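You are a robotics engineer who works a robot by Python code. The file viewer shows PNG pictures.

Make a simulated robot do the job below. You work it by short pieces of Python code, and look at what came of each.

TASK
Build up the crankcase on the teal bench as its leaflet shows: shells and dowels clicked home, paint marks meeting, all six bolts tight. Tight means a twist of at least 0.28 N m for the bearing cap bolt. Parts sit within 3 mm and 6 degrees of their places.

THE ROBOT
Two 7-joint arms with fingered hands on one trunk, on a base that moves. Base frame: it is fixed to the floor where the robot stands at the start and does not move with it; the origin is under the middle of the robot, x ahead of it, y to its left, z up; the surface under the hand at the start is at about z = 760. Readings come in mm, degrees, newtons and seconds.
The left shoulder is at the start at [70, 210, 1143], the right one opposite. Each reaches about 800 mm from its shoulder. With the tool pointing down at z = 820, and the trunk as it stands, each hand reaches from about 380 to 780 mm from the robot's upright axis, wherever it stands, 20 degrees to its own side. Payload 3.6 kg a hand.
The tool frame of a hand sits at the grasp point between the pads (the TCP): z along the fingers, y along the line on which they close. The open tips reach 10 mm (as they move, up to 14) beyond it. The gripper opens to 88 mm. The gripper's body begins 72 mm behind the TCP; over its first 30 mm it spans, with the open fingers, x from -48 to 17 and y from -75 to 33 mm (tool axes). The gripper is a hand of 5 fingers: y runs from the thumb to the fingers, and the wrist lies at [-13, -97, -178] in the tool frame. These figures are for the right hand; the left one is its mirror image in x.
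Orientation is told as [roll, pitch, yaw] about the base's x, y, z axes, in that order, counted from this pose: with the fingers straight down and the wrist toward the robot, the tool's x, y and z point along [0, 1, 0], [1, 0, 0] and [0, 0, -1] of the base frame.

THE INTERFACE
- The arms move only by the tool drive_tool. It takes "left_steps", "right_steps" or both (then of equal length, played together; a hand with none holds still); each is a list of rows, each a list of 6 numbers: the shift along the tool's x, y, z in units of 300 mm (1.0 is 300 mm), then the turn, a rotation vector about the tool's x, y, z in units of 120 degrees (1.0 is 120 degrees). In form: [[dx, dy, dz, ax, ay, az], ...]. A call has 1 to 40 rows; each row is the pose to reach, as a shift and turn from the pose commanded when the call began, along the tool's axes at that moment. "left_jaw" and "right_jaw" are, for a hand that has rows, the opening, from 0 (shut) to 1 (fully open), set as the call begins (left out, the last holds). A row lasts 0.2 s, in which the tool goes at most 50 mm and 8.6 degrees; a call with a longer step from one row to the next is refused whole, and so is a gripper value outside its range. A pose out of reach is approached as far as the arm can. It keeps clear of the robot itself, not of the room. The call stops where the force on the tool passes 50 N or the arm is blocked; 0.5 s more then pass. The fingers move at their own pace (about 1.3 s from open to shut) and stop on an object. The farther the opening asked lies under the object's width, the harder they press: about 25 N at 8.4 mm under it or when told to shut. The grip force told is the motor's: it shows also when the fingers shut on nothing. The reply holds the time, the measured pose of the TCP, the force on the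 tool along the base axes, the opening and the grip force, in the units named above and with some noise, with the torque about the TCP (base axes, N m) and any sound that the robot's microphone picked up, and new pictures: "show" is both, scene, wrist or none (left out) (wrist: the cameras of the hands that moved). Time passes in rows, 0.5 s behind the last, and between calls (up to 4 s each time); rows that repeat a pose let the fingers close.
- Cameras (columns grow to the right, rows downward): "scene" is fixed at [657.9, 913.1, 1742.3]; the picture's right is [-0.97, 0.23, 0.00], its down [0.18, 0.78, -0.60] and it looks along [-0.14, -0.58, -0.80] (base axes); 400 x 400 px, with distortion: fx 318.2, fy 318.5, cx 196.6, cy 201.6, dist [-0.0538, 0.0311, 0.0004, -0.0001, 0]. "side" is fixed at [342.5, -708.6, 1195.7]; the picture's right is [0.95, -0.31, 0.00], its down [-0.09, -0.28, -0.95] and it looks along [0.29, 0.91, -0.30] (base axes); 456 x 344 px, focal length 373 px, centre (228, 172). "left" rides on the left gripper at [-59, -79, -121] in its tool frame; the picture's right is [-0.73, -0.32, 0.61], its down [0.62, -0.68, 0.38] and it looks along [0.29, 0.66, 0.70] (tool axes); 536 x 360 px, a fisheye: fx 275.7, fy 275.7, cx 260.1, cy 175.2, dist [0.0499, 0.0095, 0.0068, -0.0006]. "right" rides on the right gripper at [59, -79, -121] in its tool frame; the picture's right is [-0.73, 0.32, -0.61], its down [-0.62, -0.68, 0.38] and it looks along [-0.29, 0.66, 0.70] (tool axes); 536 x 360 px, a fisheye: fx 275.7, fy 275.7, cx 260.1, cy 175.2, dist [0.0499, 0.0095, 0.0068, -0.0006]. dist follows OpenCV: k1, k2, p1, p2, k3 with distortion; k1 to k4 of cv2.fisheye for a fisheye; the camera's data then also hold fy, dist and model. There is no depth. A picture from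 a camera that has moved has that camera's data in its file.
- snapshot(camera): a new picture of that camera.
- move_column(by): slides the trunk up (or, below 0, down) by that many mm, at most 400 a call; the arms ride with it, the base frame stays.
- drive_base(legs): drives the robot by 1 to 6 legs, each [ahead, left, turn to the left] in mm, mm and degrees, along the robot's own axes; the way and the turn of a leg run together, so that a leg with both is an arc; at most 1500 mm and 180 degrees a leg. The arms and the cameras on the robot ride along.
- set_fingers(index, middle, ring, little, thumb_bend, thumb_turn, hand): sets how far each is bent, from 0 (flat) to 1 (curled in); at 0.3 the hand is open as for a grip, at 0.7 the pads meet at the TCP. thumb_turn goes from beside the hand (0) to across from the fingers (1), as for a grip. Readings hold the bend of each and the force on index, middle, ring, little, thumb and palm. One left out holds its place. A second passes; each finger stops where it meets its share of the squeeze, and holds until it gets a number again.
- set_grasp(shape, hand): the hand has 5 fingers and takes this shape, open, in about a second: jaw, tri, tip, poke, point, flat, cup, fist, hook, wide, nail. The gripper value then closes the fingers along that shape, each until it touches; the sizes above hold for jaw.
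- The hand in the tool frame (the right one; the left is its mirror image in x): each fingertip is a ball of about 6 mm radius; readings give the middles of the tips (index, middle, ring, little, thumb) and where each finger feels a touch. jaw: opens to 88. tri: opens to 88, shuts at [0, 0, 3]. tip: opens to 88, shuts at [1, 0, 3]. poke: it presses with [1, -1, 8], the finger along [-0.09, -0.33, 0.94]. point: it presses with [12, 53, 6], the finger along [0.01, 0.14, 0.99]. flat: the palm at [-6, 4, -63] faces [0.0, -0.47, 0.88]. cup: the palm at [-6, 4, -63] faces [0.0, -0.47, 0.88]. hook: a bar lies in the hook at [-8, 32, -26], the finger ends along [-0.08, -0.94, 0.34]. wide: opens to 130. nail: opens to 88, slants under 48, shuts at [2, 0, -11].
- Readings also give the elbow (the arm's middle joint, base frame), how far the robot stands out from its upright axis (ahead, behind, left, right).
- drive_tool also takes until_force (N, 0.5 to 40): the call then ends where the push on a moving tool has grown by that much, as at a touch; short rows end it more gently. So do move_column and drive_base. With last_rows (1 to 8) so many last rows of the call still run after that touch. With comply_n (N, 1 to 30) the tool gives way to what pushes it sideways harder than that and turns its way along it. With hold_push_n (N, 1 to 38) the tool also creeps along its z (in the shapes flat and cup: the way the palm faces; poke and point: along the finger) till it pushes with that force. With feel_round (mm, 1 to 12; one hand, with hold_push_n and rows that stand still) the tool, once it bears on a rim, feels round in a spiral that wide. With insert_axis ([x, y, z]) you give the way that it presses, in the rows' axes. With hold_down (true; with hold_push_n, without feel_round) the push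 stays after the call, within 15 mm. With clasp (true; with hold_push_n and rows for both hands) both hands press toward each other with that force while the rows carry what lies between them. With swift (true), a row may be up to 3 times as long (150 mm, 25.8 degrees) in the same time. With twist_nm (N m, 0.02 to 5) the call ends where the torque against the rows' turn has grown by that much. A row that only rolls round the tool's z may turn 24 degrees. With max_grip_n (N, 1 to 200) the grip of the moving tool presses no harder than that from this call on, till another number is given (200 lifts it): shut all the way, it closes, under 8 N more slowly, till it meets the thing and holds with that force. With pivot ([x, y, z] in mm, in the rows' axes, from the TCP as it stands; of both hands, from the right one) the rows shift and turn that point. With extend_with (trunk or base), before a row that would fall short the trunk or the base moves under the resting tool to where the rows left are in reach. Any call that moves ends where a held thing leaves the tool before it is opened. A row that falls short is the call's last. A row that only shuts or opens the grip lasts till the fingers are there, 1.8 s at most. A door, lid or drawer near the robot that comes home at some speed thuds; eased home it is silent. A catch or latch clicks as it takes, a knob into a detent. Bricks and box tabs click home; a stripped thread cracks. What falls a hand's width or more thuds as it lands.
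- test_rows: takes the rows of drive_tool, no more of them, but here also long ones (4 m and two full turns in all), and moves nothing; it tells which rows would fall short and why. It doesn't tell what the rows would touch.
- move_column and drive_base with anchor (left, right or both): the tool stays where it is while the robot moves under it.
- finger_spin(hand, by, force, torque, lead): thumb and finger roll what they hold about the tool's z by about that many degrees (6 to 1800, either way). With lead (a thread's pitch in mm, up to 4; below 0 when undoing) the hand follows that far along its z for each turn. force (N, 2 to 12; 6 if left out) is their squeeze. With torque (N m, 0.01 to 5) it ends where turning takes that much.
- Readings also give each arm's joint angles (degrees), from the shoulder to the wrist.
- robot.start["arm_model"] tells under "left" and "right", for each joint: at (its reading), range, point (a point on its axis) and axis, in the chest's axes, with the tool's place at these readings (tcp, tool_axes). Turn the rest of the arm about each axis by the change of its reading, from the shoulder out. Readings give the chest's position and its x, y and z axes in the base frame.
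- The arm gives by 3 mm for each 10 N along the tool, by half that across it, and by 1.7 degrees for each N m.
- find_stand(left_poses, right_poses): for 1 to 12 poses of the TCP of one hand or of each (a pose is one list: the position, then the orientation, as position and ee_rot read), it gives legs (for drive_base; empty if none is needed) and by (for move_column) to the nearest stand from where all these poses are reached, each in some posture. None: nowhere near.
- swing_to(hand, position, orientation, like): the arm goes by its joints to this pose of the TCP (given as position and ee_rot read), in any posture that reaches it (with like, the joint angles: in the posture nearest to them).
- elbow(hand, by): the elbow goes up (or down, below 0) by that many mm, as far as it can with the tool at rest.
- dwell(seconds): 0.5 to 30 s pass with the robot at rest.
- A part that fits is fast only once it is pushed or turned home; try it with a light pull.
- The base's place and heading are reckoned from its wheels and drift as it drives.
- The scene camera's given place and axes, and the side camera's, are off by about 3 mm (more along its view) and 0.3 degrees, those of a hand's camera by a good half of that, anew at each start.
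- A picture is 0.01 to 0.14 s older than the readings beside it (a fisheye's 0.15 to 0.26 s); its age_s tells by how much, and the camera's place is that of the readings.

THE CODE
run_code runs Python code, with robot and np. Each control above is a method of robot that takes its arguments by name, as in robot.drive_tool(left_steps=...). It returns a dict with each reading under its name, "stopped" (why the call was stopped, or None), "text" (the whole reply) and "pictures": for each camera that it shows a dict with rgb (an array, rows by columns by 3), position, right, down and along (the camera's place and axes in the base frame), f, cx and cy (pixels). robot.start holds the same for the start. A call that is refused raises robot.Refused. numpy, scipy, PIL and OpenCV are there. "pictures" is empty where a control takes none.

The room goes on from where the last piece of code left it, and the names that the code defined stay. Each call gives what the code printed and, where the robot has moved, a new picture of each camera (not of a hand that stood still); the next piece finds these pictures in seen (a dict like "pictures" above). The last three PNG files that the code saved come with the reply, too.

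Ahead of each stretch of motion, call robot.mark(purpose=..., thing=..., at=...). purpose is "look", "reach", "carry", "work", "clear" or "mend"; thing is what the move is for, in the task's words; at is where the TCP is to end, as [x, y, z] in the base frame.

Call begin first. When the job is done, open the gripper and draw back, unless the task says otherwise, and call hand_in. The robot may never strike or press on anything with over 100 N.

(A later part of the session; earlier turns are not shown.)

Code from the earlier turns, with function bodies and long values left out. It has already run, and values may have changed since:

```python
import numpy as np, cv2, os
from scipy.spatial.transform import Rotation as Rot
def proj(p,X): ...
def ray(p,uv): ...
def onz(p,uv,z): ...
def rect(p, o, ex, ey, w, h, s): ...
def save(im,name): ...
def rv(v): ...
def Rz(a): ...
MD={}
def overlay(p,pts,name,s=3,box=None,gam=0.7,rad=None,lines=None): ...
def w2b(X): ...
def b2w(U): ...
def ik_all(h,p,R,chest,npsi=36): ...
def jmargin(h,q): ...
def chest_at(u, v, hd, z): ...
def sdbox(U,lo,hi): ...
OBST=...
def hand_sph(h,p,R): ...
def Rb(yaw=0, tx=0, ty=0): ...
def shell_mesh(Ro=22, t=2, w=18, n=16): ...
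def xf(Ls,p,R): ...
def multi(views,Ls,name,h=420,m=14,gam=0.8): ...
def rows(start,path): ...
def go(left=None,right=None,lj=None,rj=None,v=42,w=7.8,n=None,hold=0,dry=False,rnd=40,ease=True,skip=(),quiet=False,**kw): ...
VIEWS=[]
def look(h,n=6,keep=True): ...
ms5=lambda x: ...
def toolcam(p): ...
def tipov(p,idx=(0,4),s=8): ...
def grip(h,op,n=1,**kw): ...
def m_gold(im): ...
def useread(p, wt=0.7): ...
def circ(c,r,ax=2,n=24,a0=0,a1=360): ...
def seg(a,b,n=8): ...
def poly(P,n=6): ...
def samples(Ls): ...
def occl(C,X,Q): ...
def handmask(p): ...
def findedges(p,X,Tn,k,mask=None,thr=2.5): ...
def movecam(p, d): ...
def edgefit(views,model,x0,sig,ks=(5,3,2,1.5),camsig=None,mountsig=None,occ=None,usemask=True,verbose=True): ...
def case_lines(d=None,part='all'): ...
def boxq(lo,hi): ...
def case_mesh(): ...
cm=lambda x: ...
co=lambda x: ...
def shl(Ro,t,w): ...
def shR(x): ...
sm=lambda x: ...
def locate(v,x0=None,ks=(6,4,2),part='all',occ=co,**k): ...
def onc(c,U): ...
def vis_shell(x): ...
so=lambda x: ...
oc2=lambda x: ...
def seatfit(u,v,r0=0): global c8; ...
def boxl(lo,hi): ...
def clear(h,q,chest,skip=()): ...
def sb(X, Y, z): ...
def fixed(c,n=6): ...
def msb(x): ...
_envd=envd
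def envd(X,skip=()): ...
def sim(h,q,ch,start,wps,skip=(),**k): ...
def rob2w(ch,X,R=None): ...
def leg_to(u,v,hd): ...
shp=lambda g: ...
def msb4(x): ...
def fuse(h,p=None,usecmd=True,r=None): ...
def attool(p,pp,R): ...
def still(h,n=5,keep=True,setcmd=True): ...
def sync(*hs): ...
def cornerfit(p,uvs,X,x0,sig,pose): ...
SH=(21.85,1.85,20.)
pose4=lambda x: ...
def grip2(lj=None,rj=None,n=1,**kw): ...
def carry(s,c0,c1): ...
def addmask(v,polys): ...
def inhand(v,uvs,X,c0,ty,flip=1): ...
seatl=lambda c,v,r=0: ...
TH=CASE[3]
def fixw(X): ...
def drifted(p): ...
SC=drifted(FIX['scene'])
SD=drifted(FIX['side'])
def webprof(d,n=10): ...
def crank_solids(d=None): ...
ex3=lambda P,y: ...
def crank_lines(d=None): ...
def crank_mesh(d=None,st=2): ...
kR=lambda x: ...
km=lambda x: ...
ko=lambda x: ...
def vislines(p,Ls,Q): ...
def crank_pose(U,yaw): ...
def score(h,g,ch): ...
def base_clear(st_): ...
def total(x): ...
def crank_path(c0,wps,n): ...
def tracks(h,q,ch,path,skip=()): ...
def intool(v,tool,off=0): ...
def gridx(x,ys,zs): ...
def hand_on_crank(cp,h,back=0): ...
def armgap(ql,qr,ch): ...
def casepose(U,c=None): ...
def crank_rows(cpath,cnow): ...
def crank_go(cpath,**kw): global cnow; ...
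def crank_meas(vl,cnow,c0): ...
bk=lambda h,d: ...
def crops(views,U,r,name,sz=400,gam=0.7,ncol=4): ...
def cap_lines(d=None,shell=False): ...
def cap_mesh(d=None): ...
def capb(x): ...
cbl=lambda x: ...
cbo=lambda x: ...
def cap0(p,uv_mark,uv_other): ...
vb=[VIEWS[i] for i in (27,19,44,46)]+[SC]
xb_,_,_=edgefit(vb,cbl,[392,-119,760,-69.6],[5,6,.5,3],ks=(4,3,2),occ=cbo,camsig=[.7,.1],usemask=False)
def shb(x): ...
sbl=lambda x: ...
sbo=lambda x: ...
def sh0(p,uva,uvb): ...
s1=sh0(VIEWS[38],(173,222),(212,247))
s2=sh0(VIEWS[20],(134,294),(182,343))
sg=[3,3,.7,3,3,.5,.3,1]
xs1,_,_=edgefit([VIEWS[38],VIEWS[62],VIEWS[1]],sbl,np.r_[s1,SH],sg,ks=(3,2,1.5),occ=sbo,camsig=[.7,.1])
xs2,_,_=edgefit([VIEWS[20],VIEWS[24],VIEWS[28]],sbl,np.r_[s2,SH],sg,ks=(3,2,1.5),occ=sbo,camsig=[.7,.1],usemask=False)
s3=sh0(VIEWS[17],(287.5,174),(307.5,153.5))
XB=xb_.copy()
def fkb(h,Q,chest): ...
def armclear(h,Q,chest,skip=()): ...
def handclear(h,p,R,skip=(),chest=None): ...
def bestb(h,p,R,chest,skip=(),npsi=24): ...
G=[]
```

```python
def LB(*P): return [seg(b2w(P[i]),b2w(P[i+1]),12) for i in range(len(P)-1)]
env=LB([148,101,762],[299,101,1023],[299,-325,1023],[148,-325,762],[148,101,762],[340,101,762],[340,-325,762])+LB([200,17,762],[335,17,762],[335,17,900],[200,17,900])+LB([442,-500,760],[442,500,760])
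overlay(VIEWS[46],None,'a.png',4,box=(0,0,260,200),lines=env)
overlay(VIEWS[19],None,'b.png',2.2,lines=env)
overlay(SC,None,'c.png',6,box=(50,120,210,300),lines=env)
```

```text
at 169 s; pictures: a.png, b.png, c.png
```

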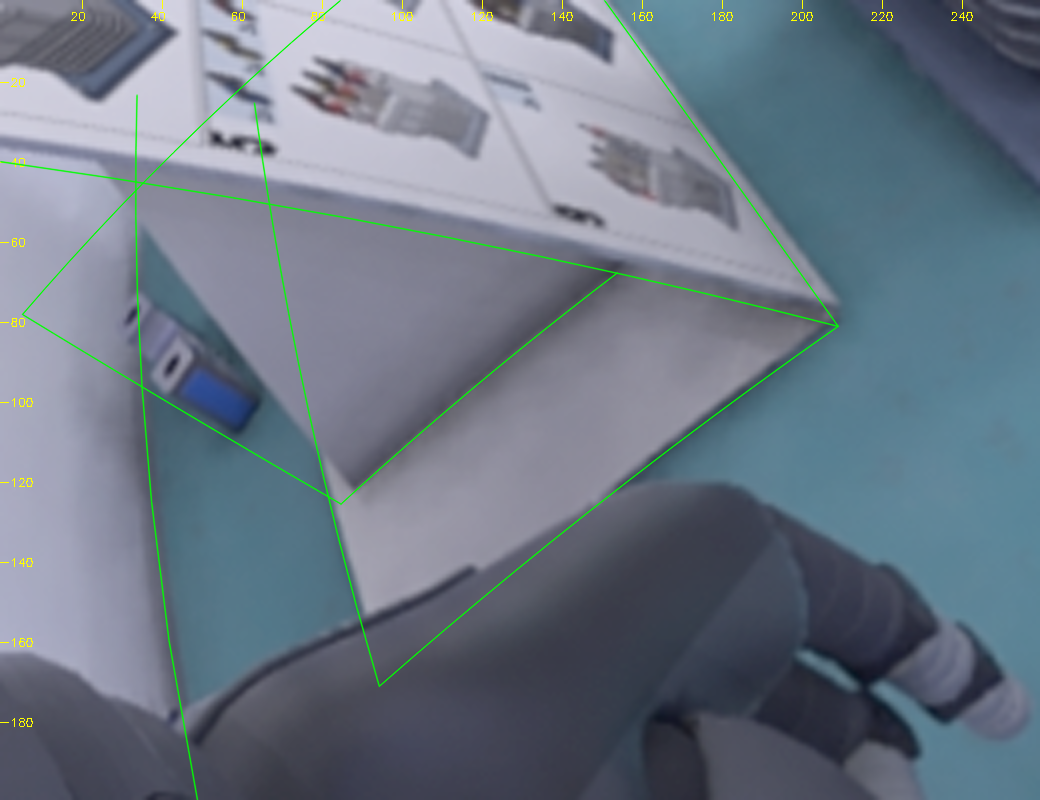

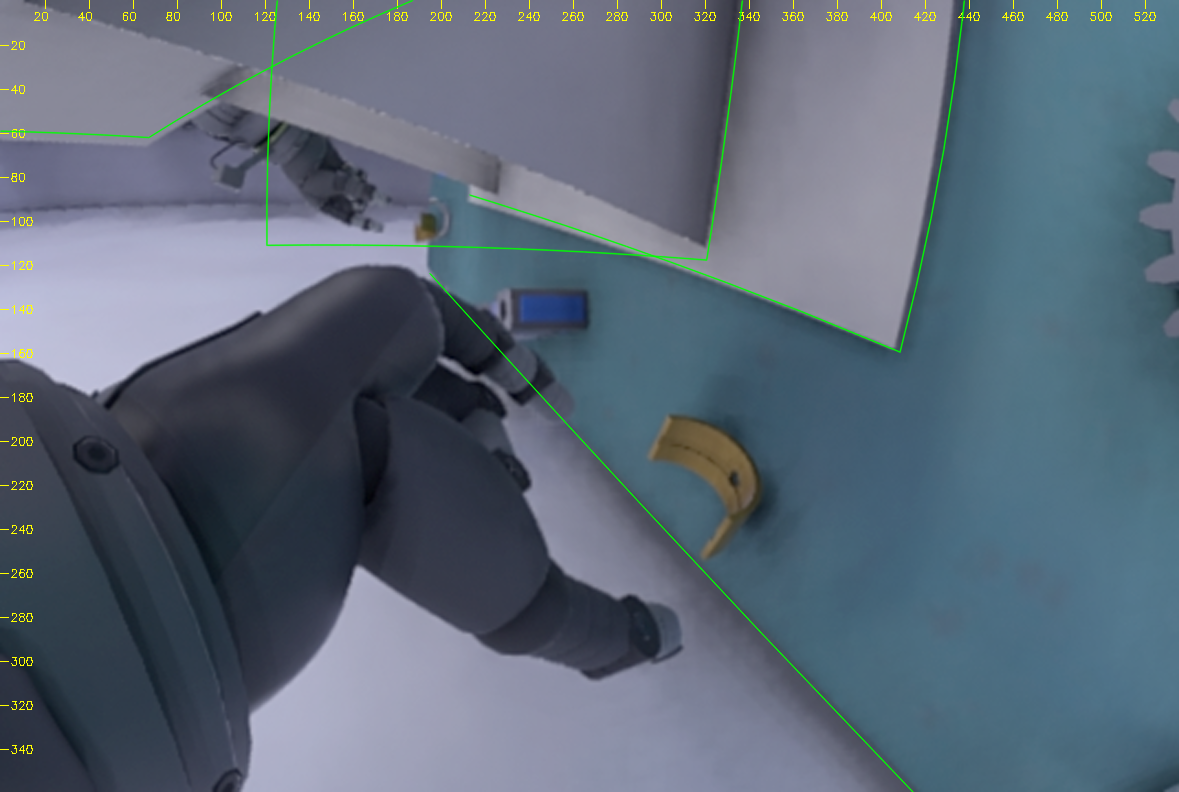

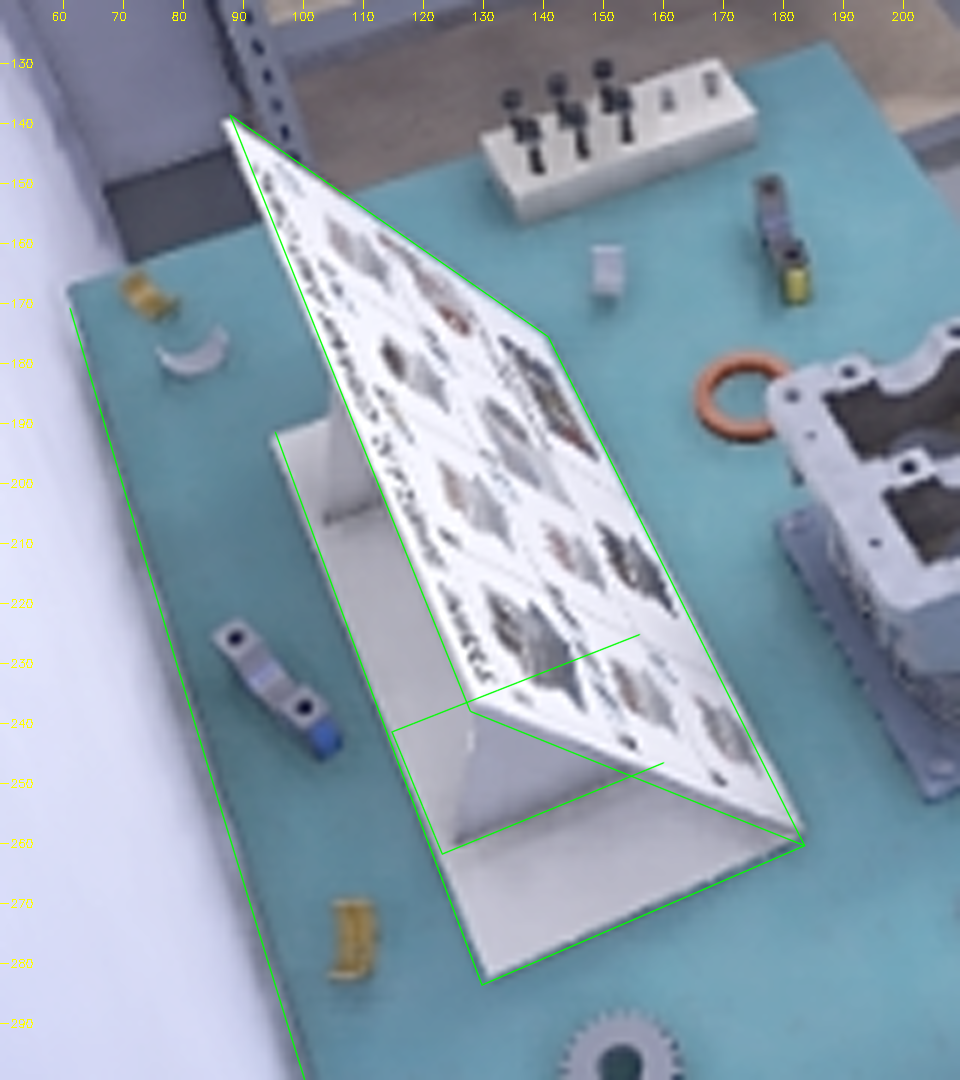

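```python
def onv(p,uv,v):
    d=Rz(-TH)@ray(p,uv);c=w2b(p['position']);return c+d*(v-c[1])/d[1]
for p,uvs in ((VIEWS[19],[(319.5,111),(150,40),(20,1)]),(VIEWS[46],[(88,122),(35,57)])):
    print([onv(p,uv,17).round() for uv in uvs])
_envd0=_envd
OBST.pop('sup1');OBST.pop('sup2')
def _envd(X,skip=()):
    D=_envd0(X,skip);U=w2b(X);n=np.array([0.94,0.34]);d1=(U[:,[0,2]]-[331,765])@n
    d2=-(U[:,[0,2]]-[148,762])@np.array([.866,-.5]);dd=np.maximum(d1,d2)
    for k,v0 in (('sup1',15),('sup2',-235)):
        dv=np.abs(U[:,1]-v0)-5;D[k]=np.hypot(np.maximum(dd,0),np.maximum(dv,0))+np.minimum(np.maximum(dd,dv),0)
    return D
G=[]
ax=Rz(XB[3])@[1,0,0]
for nm,yaws,z,offs in (('len',(XB[3],XB[3]+180),783,(0,)),('thk',(XB[3]+90,XB[3]-90),775,(0,-15))):
  for off in offs:
    for yw in yaws:
      for dy in (-10,0,10):
        for tx in range(-30,41,10):
            for ty in range(-60,61,10):
                R=Rb(yw+dy,tx,ty);p=b2w([XB[0],XB[1],z]+off*ax)
                for h in ('left',):
                    c,k=handclear(h,p,R)
                    if c>8: G.append((h,nm,off,round(yw),dy,tx,ty,round(c),k,p,R))
print(len(G))
for g in G:
    W=w2b(g[-2]+g[-1]@[13,-97,-178])
    if W[1]>-70: print(g[:9],W.round())
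```

```text
[array([330.,  17., 764.]), array([294.,  17., 884.]), array([272.,  17., 960.])]
[array([327.,  17., 762.]), array([292.,  17., 890.])]
149
('left', 'len', 0, -69, -10, -20, 10, 10, 'sup1') [345.  29. 917.]
('left', 'len', 0, -69, -10, -10, 0, 12, 'wall') [381.  10. 941.]
('left', 'len', 0, -69, -10, -10, 10, 21, 'wall') [350.   4. 941.]
('left', 'len', 0, -69, -10, 0, 0, 9, 'wall') [386. -19. 961.]
('left', 'len', 0, -69, -10, 0, 10, 20, 'wall') [355. -25. 961.]
('left', 'len', 0, -69, -10, 10, 10, 19, 'wall') [361. -57. 975.]
('left', 'len', 0, -69, 0, -20, 0, 15, 'wall') [350.  30. 917.]
('left', 'len', 0, -69, 0, -10, 0, 12, 'wall') [359.   6. 941.]
('left', 'len', 0, -69, 0, -10, 10, 10, 'sup1') [330.  -5. 941.]
('left', 'len', 0, -69, 0, 0, 0, 9, 'wall') [369. -21. 961.]
('left', 'len', 0, -69, 0, 0, 10, 12, 'leaf') [340. -32. 961.]
('left', 'len', 0, -69, 0, 10, 10, 14, 'wall') [351. -63. 975.]
('left', 'len', 0, -69, 10, -30, -10, 9, 'sup1') [342.  52. 884.]
('left', 'len', 0, -69, 10, -20, -10, 9, 'wall') [352.  35. 912.]
('left', 'len', 0, -69, 10, -10, 0, 11, 'wall') [338.  -1. 941.]
('left', 'thk', 0, 21, -10, 20, -30, 10, 'bench') [333. -26. 947.]
('left', 'thk', 0, 21, -10, 20, -20, 11, 'wall') [343. -51. 961.]
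('left', 'thk', 0, 21, 0, 30, -20, 9, 'wall') [363. -49. 965.]
('left', 'thk', 0, 21, 10, 30, -20, 11, 'bench') [352. -55. 965.]
('left', 'thk', 0, -159, -10, 30, 20, 19, 'wall') [380. -69. 972.]
('left', 'thk', 0, -159, -10, 30, 30, 17, 'bench') [380. -40. 963.]
('left', 'thk', 0, -159, -10, 30, 40, 14, 'bench') [383. -12. 949.]
('left', 'thk', 0, -159, -10, 30, 50, 9, 'wall') [389.  13. 931.]
('left', 'thk', 0, -159, -10, 40, 30, 10, 'bench') [348. -46. 960.]
('left', 'thk', 0, -159, 0, 30, 30, 17, 'bench') [367. -43. 963.]
('left', 'thk', 0, -159, 0, 30, 40, 14, 'bench') [365. -15. 949.]
('left', 'thk', 0, -159, 0, 30, 50, 10, 'bench') [366.  11. 931.]
('left', 'thk', 0, -159, 0, 40, 30, 9, 'leaf') [337. -54. 960.]
('left', 'thk', 0, -159, 10, 10, 50, 9, 'wall') [390.  31. 914.]
('left', 'thk', 0, -159, 10, 10, 60, 16, 'wall') [383.  50. 891.]
('left', 'thk', 0, -159, 10, 20, 30, 16, 'wall') [383. -31. 959.]
('left', 'thk', 0, -159, 10, 20, 40, 21, 'bench') [374.  -6. 944.]
('left', 'thk', 0, -159, 10, 20, 50, 17, 'bench') [368.  18. 925.]
('left', 'thk', 0, -159, 10, 20, 60, 12, 'bench') [365.  39. 902.]
('left', 'thk', 0, -159, 10, 30, 30, 17, 'bench') [355. -48. 963.]
('left', 'thk', 0, -159, 10, 30, 40, 14, 'bench') [348. -21. 949.]
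('left', 'thk', 0, -159, 10, 30, 50, 10, 'bench') [345.   5. 931.]
('left', 'thk', -15, 21, -10, 20, -20, 9, 'leaf') [337. -37. 961.]
('left', 'thk', -15, 21, -10, 20, -10, 12, 'leaf') [346. -66. 971.]
('left', 'thk', -15, 21, -10, 30, -20, 9, 'wall') [370. -31. 965.]
('left', 'thk', -15, 21, 0, 30, -20, 11, 'bench') [358. -35. 965.]
('left', 'thk', -15, 21, 0, 30, -10, 10, 'wall') [373. -61. 973.]
('left', 'thk', -15, 21, 10, 30, -20, 11, 'bench') [346. -41. 965.]
('left', 'thk', -15, 21, 10, 30, -10, 15, 'wall') [366. -64. 973.]
('left', 'thk', -15, -159, -10, 30, 20, 19, 'bench') [375. -55. 972.]
('left', 'thk', -15, -159, -10, 30, 30, 17, 'bench') [375. -26. 963.]
('left', 'thk', -15, -159, -10, 30, 40, 14, 'bench') [378.   2. 949.]
('left', 'thk', -15, -159, -10, 30, 50, 10, 'bench') [384.  27. 931.]
('left', 'thk', -15, -159, -10, 40, 20, 9, 'leaf') [341. -62. 969.]
('left', 'thk', -15, -159, -10, 40, 30, 10, 'bench') [343. -32. 960.]
('left', 'thk', -15, -159, 0, 20, 40, 11, 'wall') [388.  10. 944.]
('left', 'thk', -15, -159, 0, 20, 50, 13, 'wall') [386.  34. 925.]
('left', 'thk', -15, -159, 0, 20, 60, 12, 'bench') [387.  55. 902.]
('left', 'thk', -15, -159, 0, 30, 20, 19, 'bench') [367. -58. 972.]
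('left', 'thk', -15, -159, 0, 30, 30, 17, 'bench') [362. -29. 963.]
('left', 'thk', -15, -159, 0, 30, 40, 14, 'bench') [360.  -1. 949.]
('left', 'thk', -15, -159, 0, 30, 50, 10, 'bench') [361.  25. 931.]
('left', 'thk', -15, -159, 10, 10, 50, 15, 'wall') [384.  45. 914.]
('left', 'thk', -15, -159, 10, 10, 60, 16, 'bench') [378.  64. 891.]
('left', 'thk', -15, -159, 10, 20, 20, 10, 'wall') [389. -44. 970.]
('left', 'thk', -15, -159, 10, 20, 30, 22, 'wall') [377. -17. 959.]
('left', 'thk', -15, -159, 10, 20, 40, 21, 'bench') [368.   8. 944.]
('left', 'thk', -15, -159, 10, 20, 50, 17, 'bench') [363.  32. 925.]
('left', 'thk', -15, -159, 10, 20, 60, 12, 'bench') [360.  53. 902.]
('left', 'thk', -15, -159, 10, 30, 20, 19, 'bench') [359. -62. 972.]
('left', 'thk', -15, -159, 10, 30, 30, 17, 'bench') [349. -34. 963.]
('left', 'thk', -15, -159, 10, 30, 40, 14, 'bench') [343.  -7. 949.]
('left', 'thk', -15, -159, 10, 30, 50, 10, 'bench') [339.  19. 931.]
at 169 s; pictures: none, as the robot has not moved
```

```python
import time
t0=time.time();res=[]
cand=[(dy,tx,ty) for dy,tx,ty in ((-10,-10,10),(-5,-10,5),(0,-20,0),(0,-15,3),(-5,-15,5),(-10,0,10))]
for u in (-295,-250,-200,-150):
  for v in (-50,50,155,230):
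    for hd in (0,-15,-30,-45):
      bc=base_clear((u,v,hd))
      if bc<20: continue
      bb=None
      for z in (1100,1150,1200,1250,1300):
        ch=chest_at(u,v,hd,z)
        for dy,tx,ty in cand:
            b=bestb('left',b2w([XB[0],XB[1],783]),Rb(XB[3]+dy,tx,ty),ch)
            if bb is None or b[0]>bb[0][0]: bb=(b,z,(dy,tx,ty))
      if bb[0][0]>3: res.append(((u,v,hd),round(bc),bb))
res.sort(key=lambda r:-r[2][0][0])
for r in res[:40]: print(r)
print(time.time()-t0)
```

```text
((-150, 155, -15), 45, ((np.float64(9.0), 17, 34, array([ 64.,  11., -84.,  70.,  57., -26.,  10.])), 1100, (0, -20, 0)))
((-200, 155, -30), 49, ((np.float64(8.4), 16, 53, array([ 57.,  31., -71.,  76.,  58., -28.,   5.])), 1100, (0, -20, 0)))
((-150, 50, -15), 45, ((np.float64(8.2), 15, 49, array([ 53.,  29., -70.,  88.,  58., -32.,  -0.])), 1100, (0, -20, 0)))
((-200, 50, -45), 30, ((np.float64(6.9), 13, 41, array([ 13.,  61., -27., 103.,  60., -29.,   0.])), 1100, (0, -20, 0)))
((-200, 50, -30), 63, ((np.float64(5.6), 10, 53, array([ 52.,  49., -69.,  91.,  65., -25.,   1.])), 1100, (0, -20, 0)))
((-250, 155, -45), 52, ((np.float64(5.1), 9, 52, array([ 43.,  48., -51.,  79.,  65., -29.,  -5.])), 1100, (0, -20, 0)))
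1.927983045578003
at 169 s; pictures: none, as the robot has not moved
```

```python
g_=np.array([[x,y,z] for x in np.linspace(-20,145,6) for y in np.linspace(-130,130,9) for z in (-175,-90,0)])
def chestclear(ch):
    X=np.vstack([g_,[[67,200,0],[67,-200,0]]])@ch[1].T+ch[0];r=np.r_[np.zeros(len(g_)),75,75]
    return min((v-r).min() for v in envd(X).values())
t0=time.time();res=[]
cand=[(dy,tx,ty) for dy in (-10,-5,0,5) for tx in (-30,-25,-20,-15,-10,0) for ty in (-10,-5,0,5,10)]
cand=[c+(round(handclear('left',b2w([XB[0],XB[1],783]),Rb(XB[3]+c[0],c[1],c[2]))[0]),) for c in cand];cand=[c for c in cand if c[3]>=12];print(cand)
for u in (-295,-250,-215,-180,-150,-120):
  for v in (50,100,155,200,240):
    for hd in (0,-15,-30,-45,-60):
      bc=base_clear((u,v,hd))
      if bc<20: continue
      bb=None
      for z in (980,1020,1060,1100,1140,1180,1220,1300,1400):
        ch=chest_at(u,v,hd,z);cc=chestclear(ch)
        if cc<20: continue
        for dy,tx,ty,hc in cand:
            b=bestb('left',b2w([XB[0],XB[1],783]),Rb(XB[3]+dy,tx,ty),ch)
            if bb is None or b[0]>bb[0][0]: bb=(b,z,(dy,tx,ty,hc),round(cc))
      if bb and bb[0][0]>3: res.append(((u,v,hd),round(bc),bb))
res.sort(key=lambda r:-r[2][0][0])
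for r in res[:40]: print(r)
print(time.time()-t0)
```

```text
[(-10, -15, 0, 13), (-10, -15, 5, 15), (-10, -15, 10, 17), (-10, -10, 0, 12), (-10, -10, 5, 18), (-10, -10, 10, 21), (-10, 0, 5, 15), (-10, 0, 10, 20), (-5, -20, 5, 14), (-5, -15, 0, 14), (-5, -15, 5, 18), (-5, -10, 0, 12), (-5, -10, 5, 17), (-5, -10, 10, 19), (-5, 0, 5, 14), (-5, 0, 10, 18), (0, -20, 0, 15), (0, -15, 0, 14), (0, -15, 5, 14), (0, -10, 0, 12), (0, -10, 5, 16), (0, 0, 5, 13), (0, 0, 10, 12), (5, -25, -5, 13), (5, -20, -5, 12), (5, -15, 0, 13), (5, -10, 0, 12), (5, -10, 5, 15), (5, 0, 5, 12)]
((-250, 200, -45), 21, ((np.float64(13.7), 26, 42, array([ 75.,  48., -75.,  76.,  83., -39.,  -4.])), 980, (-5, -15, 0, 14), 45))
((-295, 200, -60), 27, ((np.float64(11.0), 21, 38, array([ 60.,  67., -56.,  74.,  97., -43., -24.])), 980, (-10, -15, 0, 13), 45))
((-215, 155, -45), 30, ((np.float64(11.0), 21, 48, array([ 42.,  45., -52.,  76.,  77., -33., -23.])), 1140, (-10, -15, 0, 13), 25))
((-295, 155, -60), 48, ((np.float64(10.9), 20, 38, array([ 48.,  74., -45.,  80.,  99., -43., -26.])), 980, (-10, -15, 0, 13), 25))
((-250, 155, -30), 74, ((np.float64(10.8), 20, 36, array([ 76.,  28., -72.,  61.,  95., -45., -27.])), 980, (-10, -15, 0, 13), 33))
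((-250, 200, -30), 36, ((np.float64(8.7), 16, 49, array([ 80.,  26., -87.,  65.,  84., -23.,   4.])), 980, (5, -25, -5, 13), 34))
((-295, 155, -45), 74, ((np.float64(8.6), 16, 33, array([ 68.,  48., -60.,  66.,  94., -48., -29.])), 980, (-10, -15, 0, 13), 45))
((-295, 200, -45), 29, ((np.float64(8.6), 16, 56, array([ 74.,  49., -77.,  71.,  86., -25.,  -2.])), 980, (5, -25, -5, 13), 45))
((-180, 155, -30), 40, ((np.float64(7.6), 14, 50, array([ 48.,  27., -72.,  68.,  52., -12.,  10.])), 1180, (5, -25, -5, 13), 41))
((-180, 100, -30), 43, ((np.float64(7.3), 13, 55, array([ 51.,  34., -72.,  72.,  85., -26., -30.])), 1180, (-10, -15, 0, 13), 37))
((-215, 155, -30), 59, ((np.float64(6.0), 11, 51, array([ 54.,  28., -72.,  66.,  70., -15.,  -5.])), 1140, (5, -25, -5, 13), 31))
((-295, 100, -60), 85, ((np.float64(5.6), 10, 32, array([  9.,  68.,  -2.,  84.,  93., -49., -33.])), 1020, (-10, -15, 0, 13), 22))
((-180, 50, -30), 43, ((np.float64(5.5), 10, 25, array([ 48.,  42., -71.,  79., -91.,  25., 147.])), 1180, (-10, -15, 0, 13), 37))
((-150, 100, -15), 45, ((np.float64(5.5), 10, 41, array([ 55.,  18., -87.,  68.,  62.,  -9.,   4.])), 1180, (5, -25, -5, 13), 37))
((-250, 155, -45), 52, ((np.float64(5.1), 9, 62, array([ 39.,  46., -52.,  74.,  73., -17., -10.])), 1140, (5, -25, -5, 13), 37))
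((-215, 100, -45), 45, ((np.float64(5.0), 9, 26, array([ 33.,  50., -48.,  78., -94.,  29., 146.])), 1180, (-10, -15, 0, 13), 37))
((-150, 50, -15), 45, ((np.float64(4.7), 8, 50, array([ 55.,  27., -88.,  76.,  64.,  -7.,   3.])), 1180, (5, -25, -5, 13), 37))
((-150, 155, -15), 45, ((np.float64(4.4), 8, 30, array([ 55.,   7., -85.,  56.,  71., -10.,  -6.])), 1180, (5, -25, -5, 13), 37))
((-295, 100, -30), 141, ((np.float64(3.9), 7, 52, array([ 73.,  39., -75.,  69.,  97., -29., -19.])), 980, (5, -25, -5, 13), 43))
((-295, 155, -30), 86, ((np.float64(3.9), 7, 46, array([ 74.,  29., -74.,  58.,  95., -30., -19.])), 980, (5, -25, -5, 13), 45))
((-250, 100, -45), 80, ((np.float64(3.2), 5, 63, array([ 31.,  53., -46.,  81.,  80., -16., -17.])), 1140, (5, -25, -5, 13), 25))
14.295562505722046
at 169 s; pictures: none, as the robot has not moved
```

```python
e_=np.array([151,0,261.]);Ln=np.linalg.norm(e_);e_/=Ln
def leafrect(p,s=4):
    return rect(p,b2w([299,101,1023]),-Rz(TH)[:,1],-Rz(TH)@e_,426,Ln,s)
sc=[]
for p in VIEWS:
    X=b2w([255,-270,947]);d=X-p['position'];uv=proj(p,X[None])[0]
    if d@p['along']>0 and 0<uv[0]<536 and 0<uv[1]<360: sc.append((round(np.linalg.norm(d)),p['id'],uv.round(),round(float(-(Rz(TH)@[-.866,0,.5])@d/np.linalg.norm(d)),2)))
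print(sorted(sc,key=lambda a:a[0])[:15])
save(leafrect(VIEWS[38],3.5),'a.png');save(leafrect(VIEWS[30],3.5),'b.png');save(leafrect(VIEWS[7],3.5),'c.png')
```

```text
[(152, 18, array([ 83., 134.]), 0.87), (314, 28, array([ 67., 258.]), 0.7), (322, 16, array([ 70., 220.]), 0.69), (412, 1, array([155.,  60.]), 0.98), (412, 4, array([107.,  61.]), 0.87), (416, 5, array([57., 43.]), 0.78), (416, 6, array([57., 43.]), 0.78), (444, 36, array([494., 148.]), 0.78), (447, 35, array([493., 145.]), 0.78), (448, 32, array([493., 145.]), 0.78), (448, 34, array([493., 145.]), 0.78), (449, 3, array([225.,  61.]), 0.97), (454, 23, array([77., 22.]), -0.23), (454, 25, array([77., 22.]), -0.23), (460, 30, array([482., 160.]), 0.8)]
at 169 s; pictures: a.png, b.png, c.png
```

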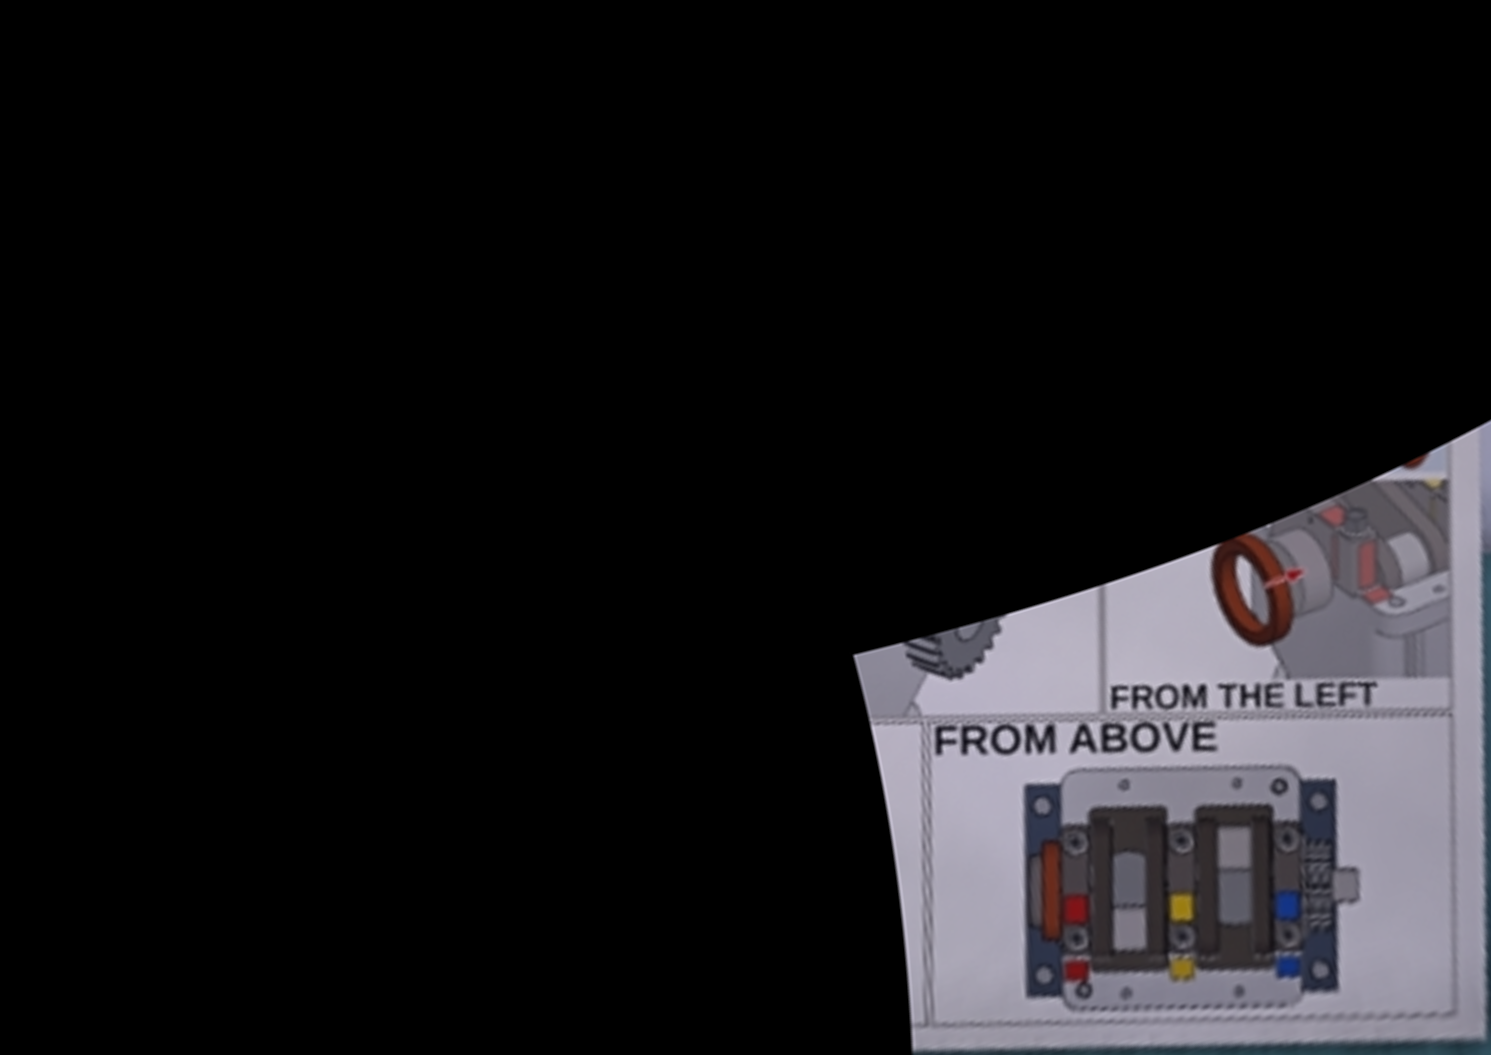

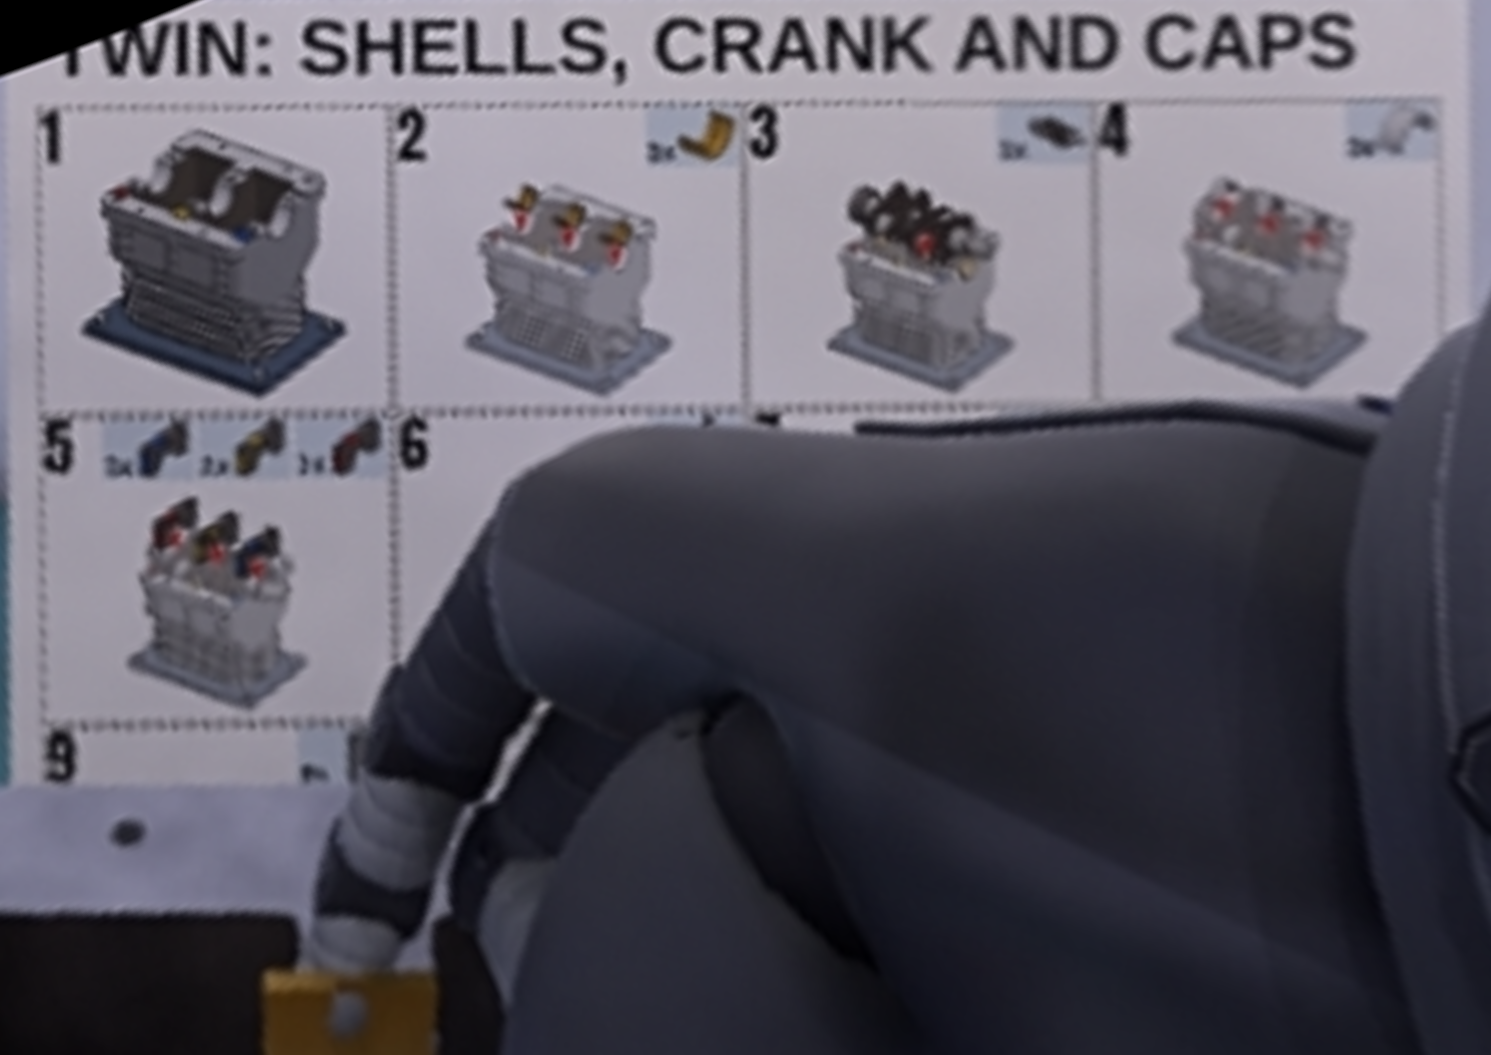

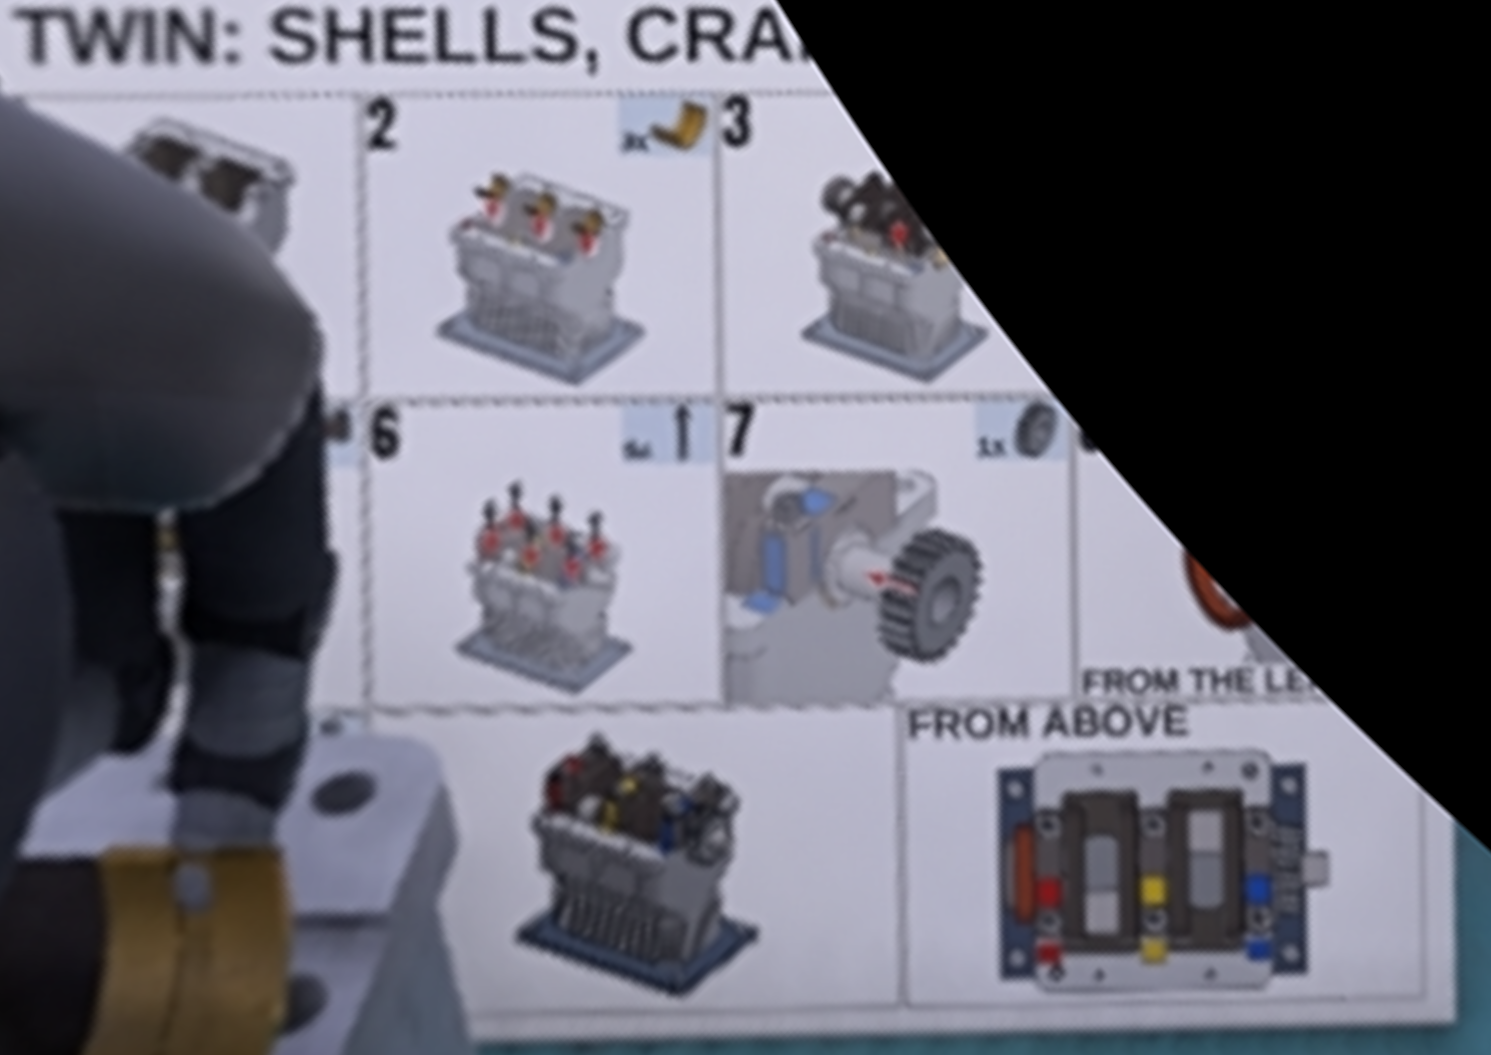

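```python
def leafpart(p,x0,y0,w,h,s):
    return rect(p,b2w(np.array([299,101-x0,1023])-e_*y0),-Rz(TH)[:,1],-Rz(TH)@e_,w,h,s)
ims=[leafpart(VIEWS[i],305,20,115,105,6) for i in (18,28,16,1)]
ims=[(255*(i/255.)**.8).astype(np.uint8) for i in ims]
save(np.vstack([np.hstack(ims[:2]),np.hstack(ims[2:])]),'a.png')
ims=[leafpart(VIEWS[i],5,112,115,100,6) for i in (62,46,44,54)]
save(np.vstack([np.hstack(ims[:2]),np.hstack(ims[2:])]),'b.png')
```

```text
at 169 s; pictures: a.png, b.png
```

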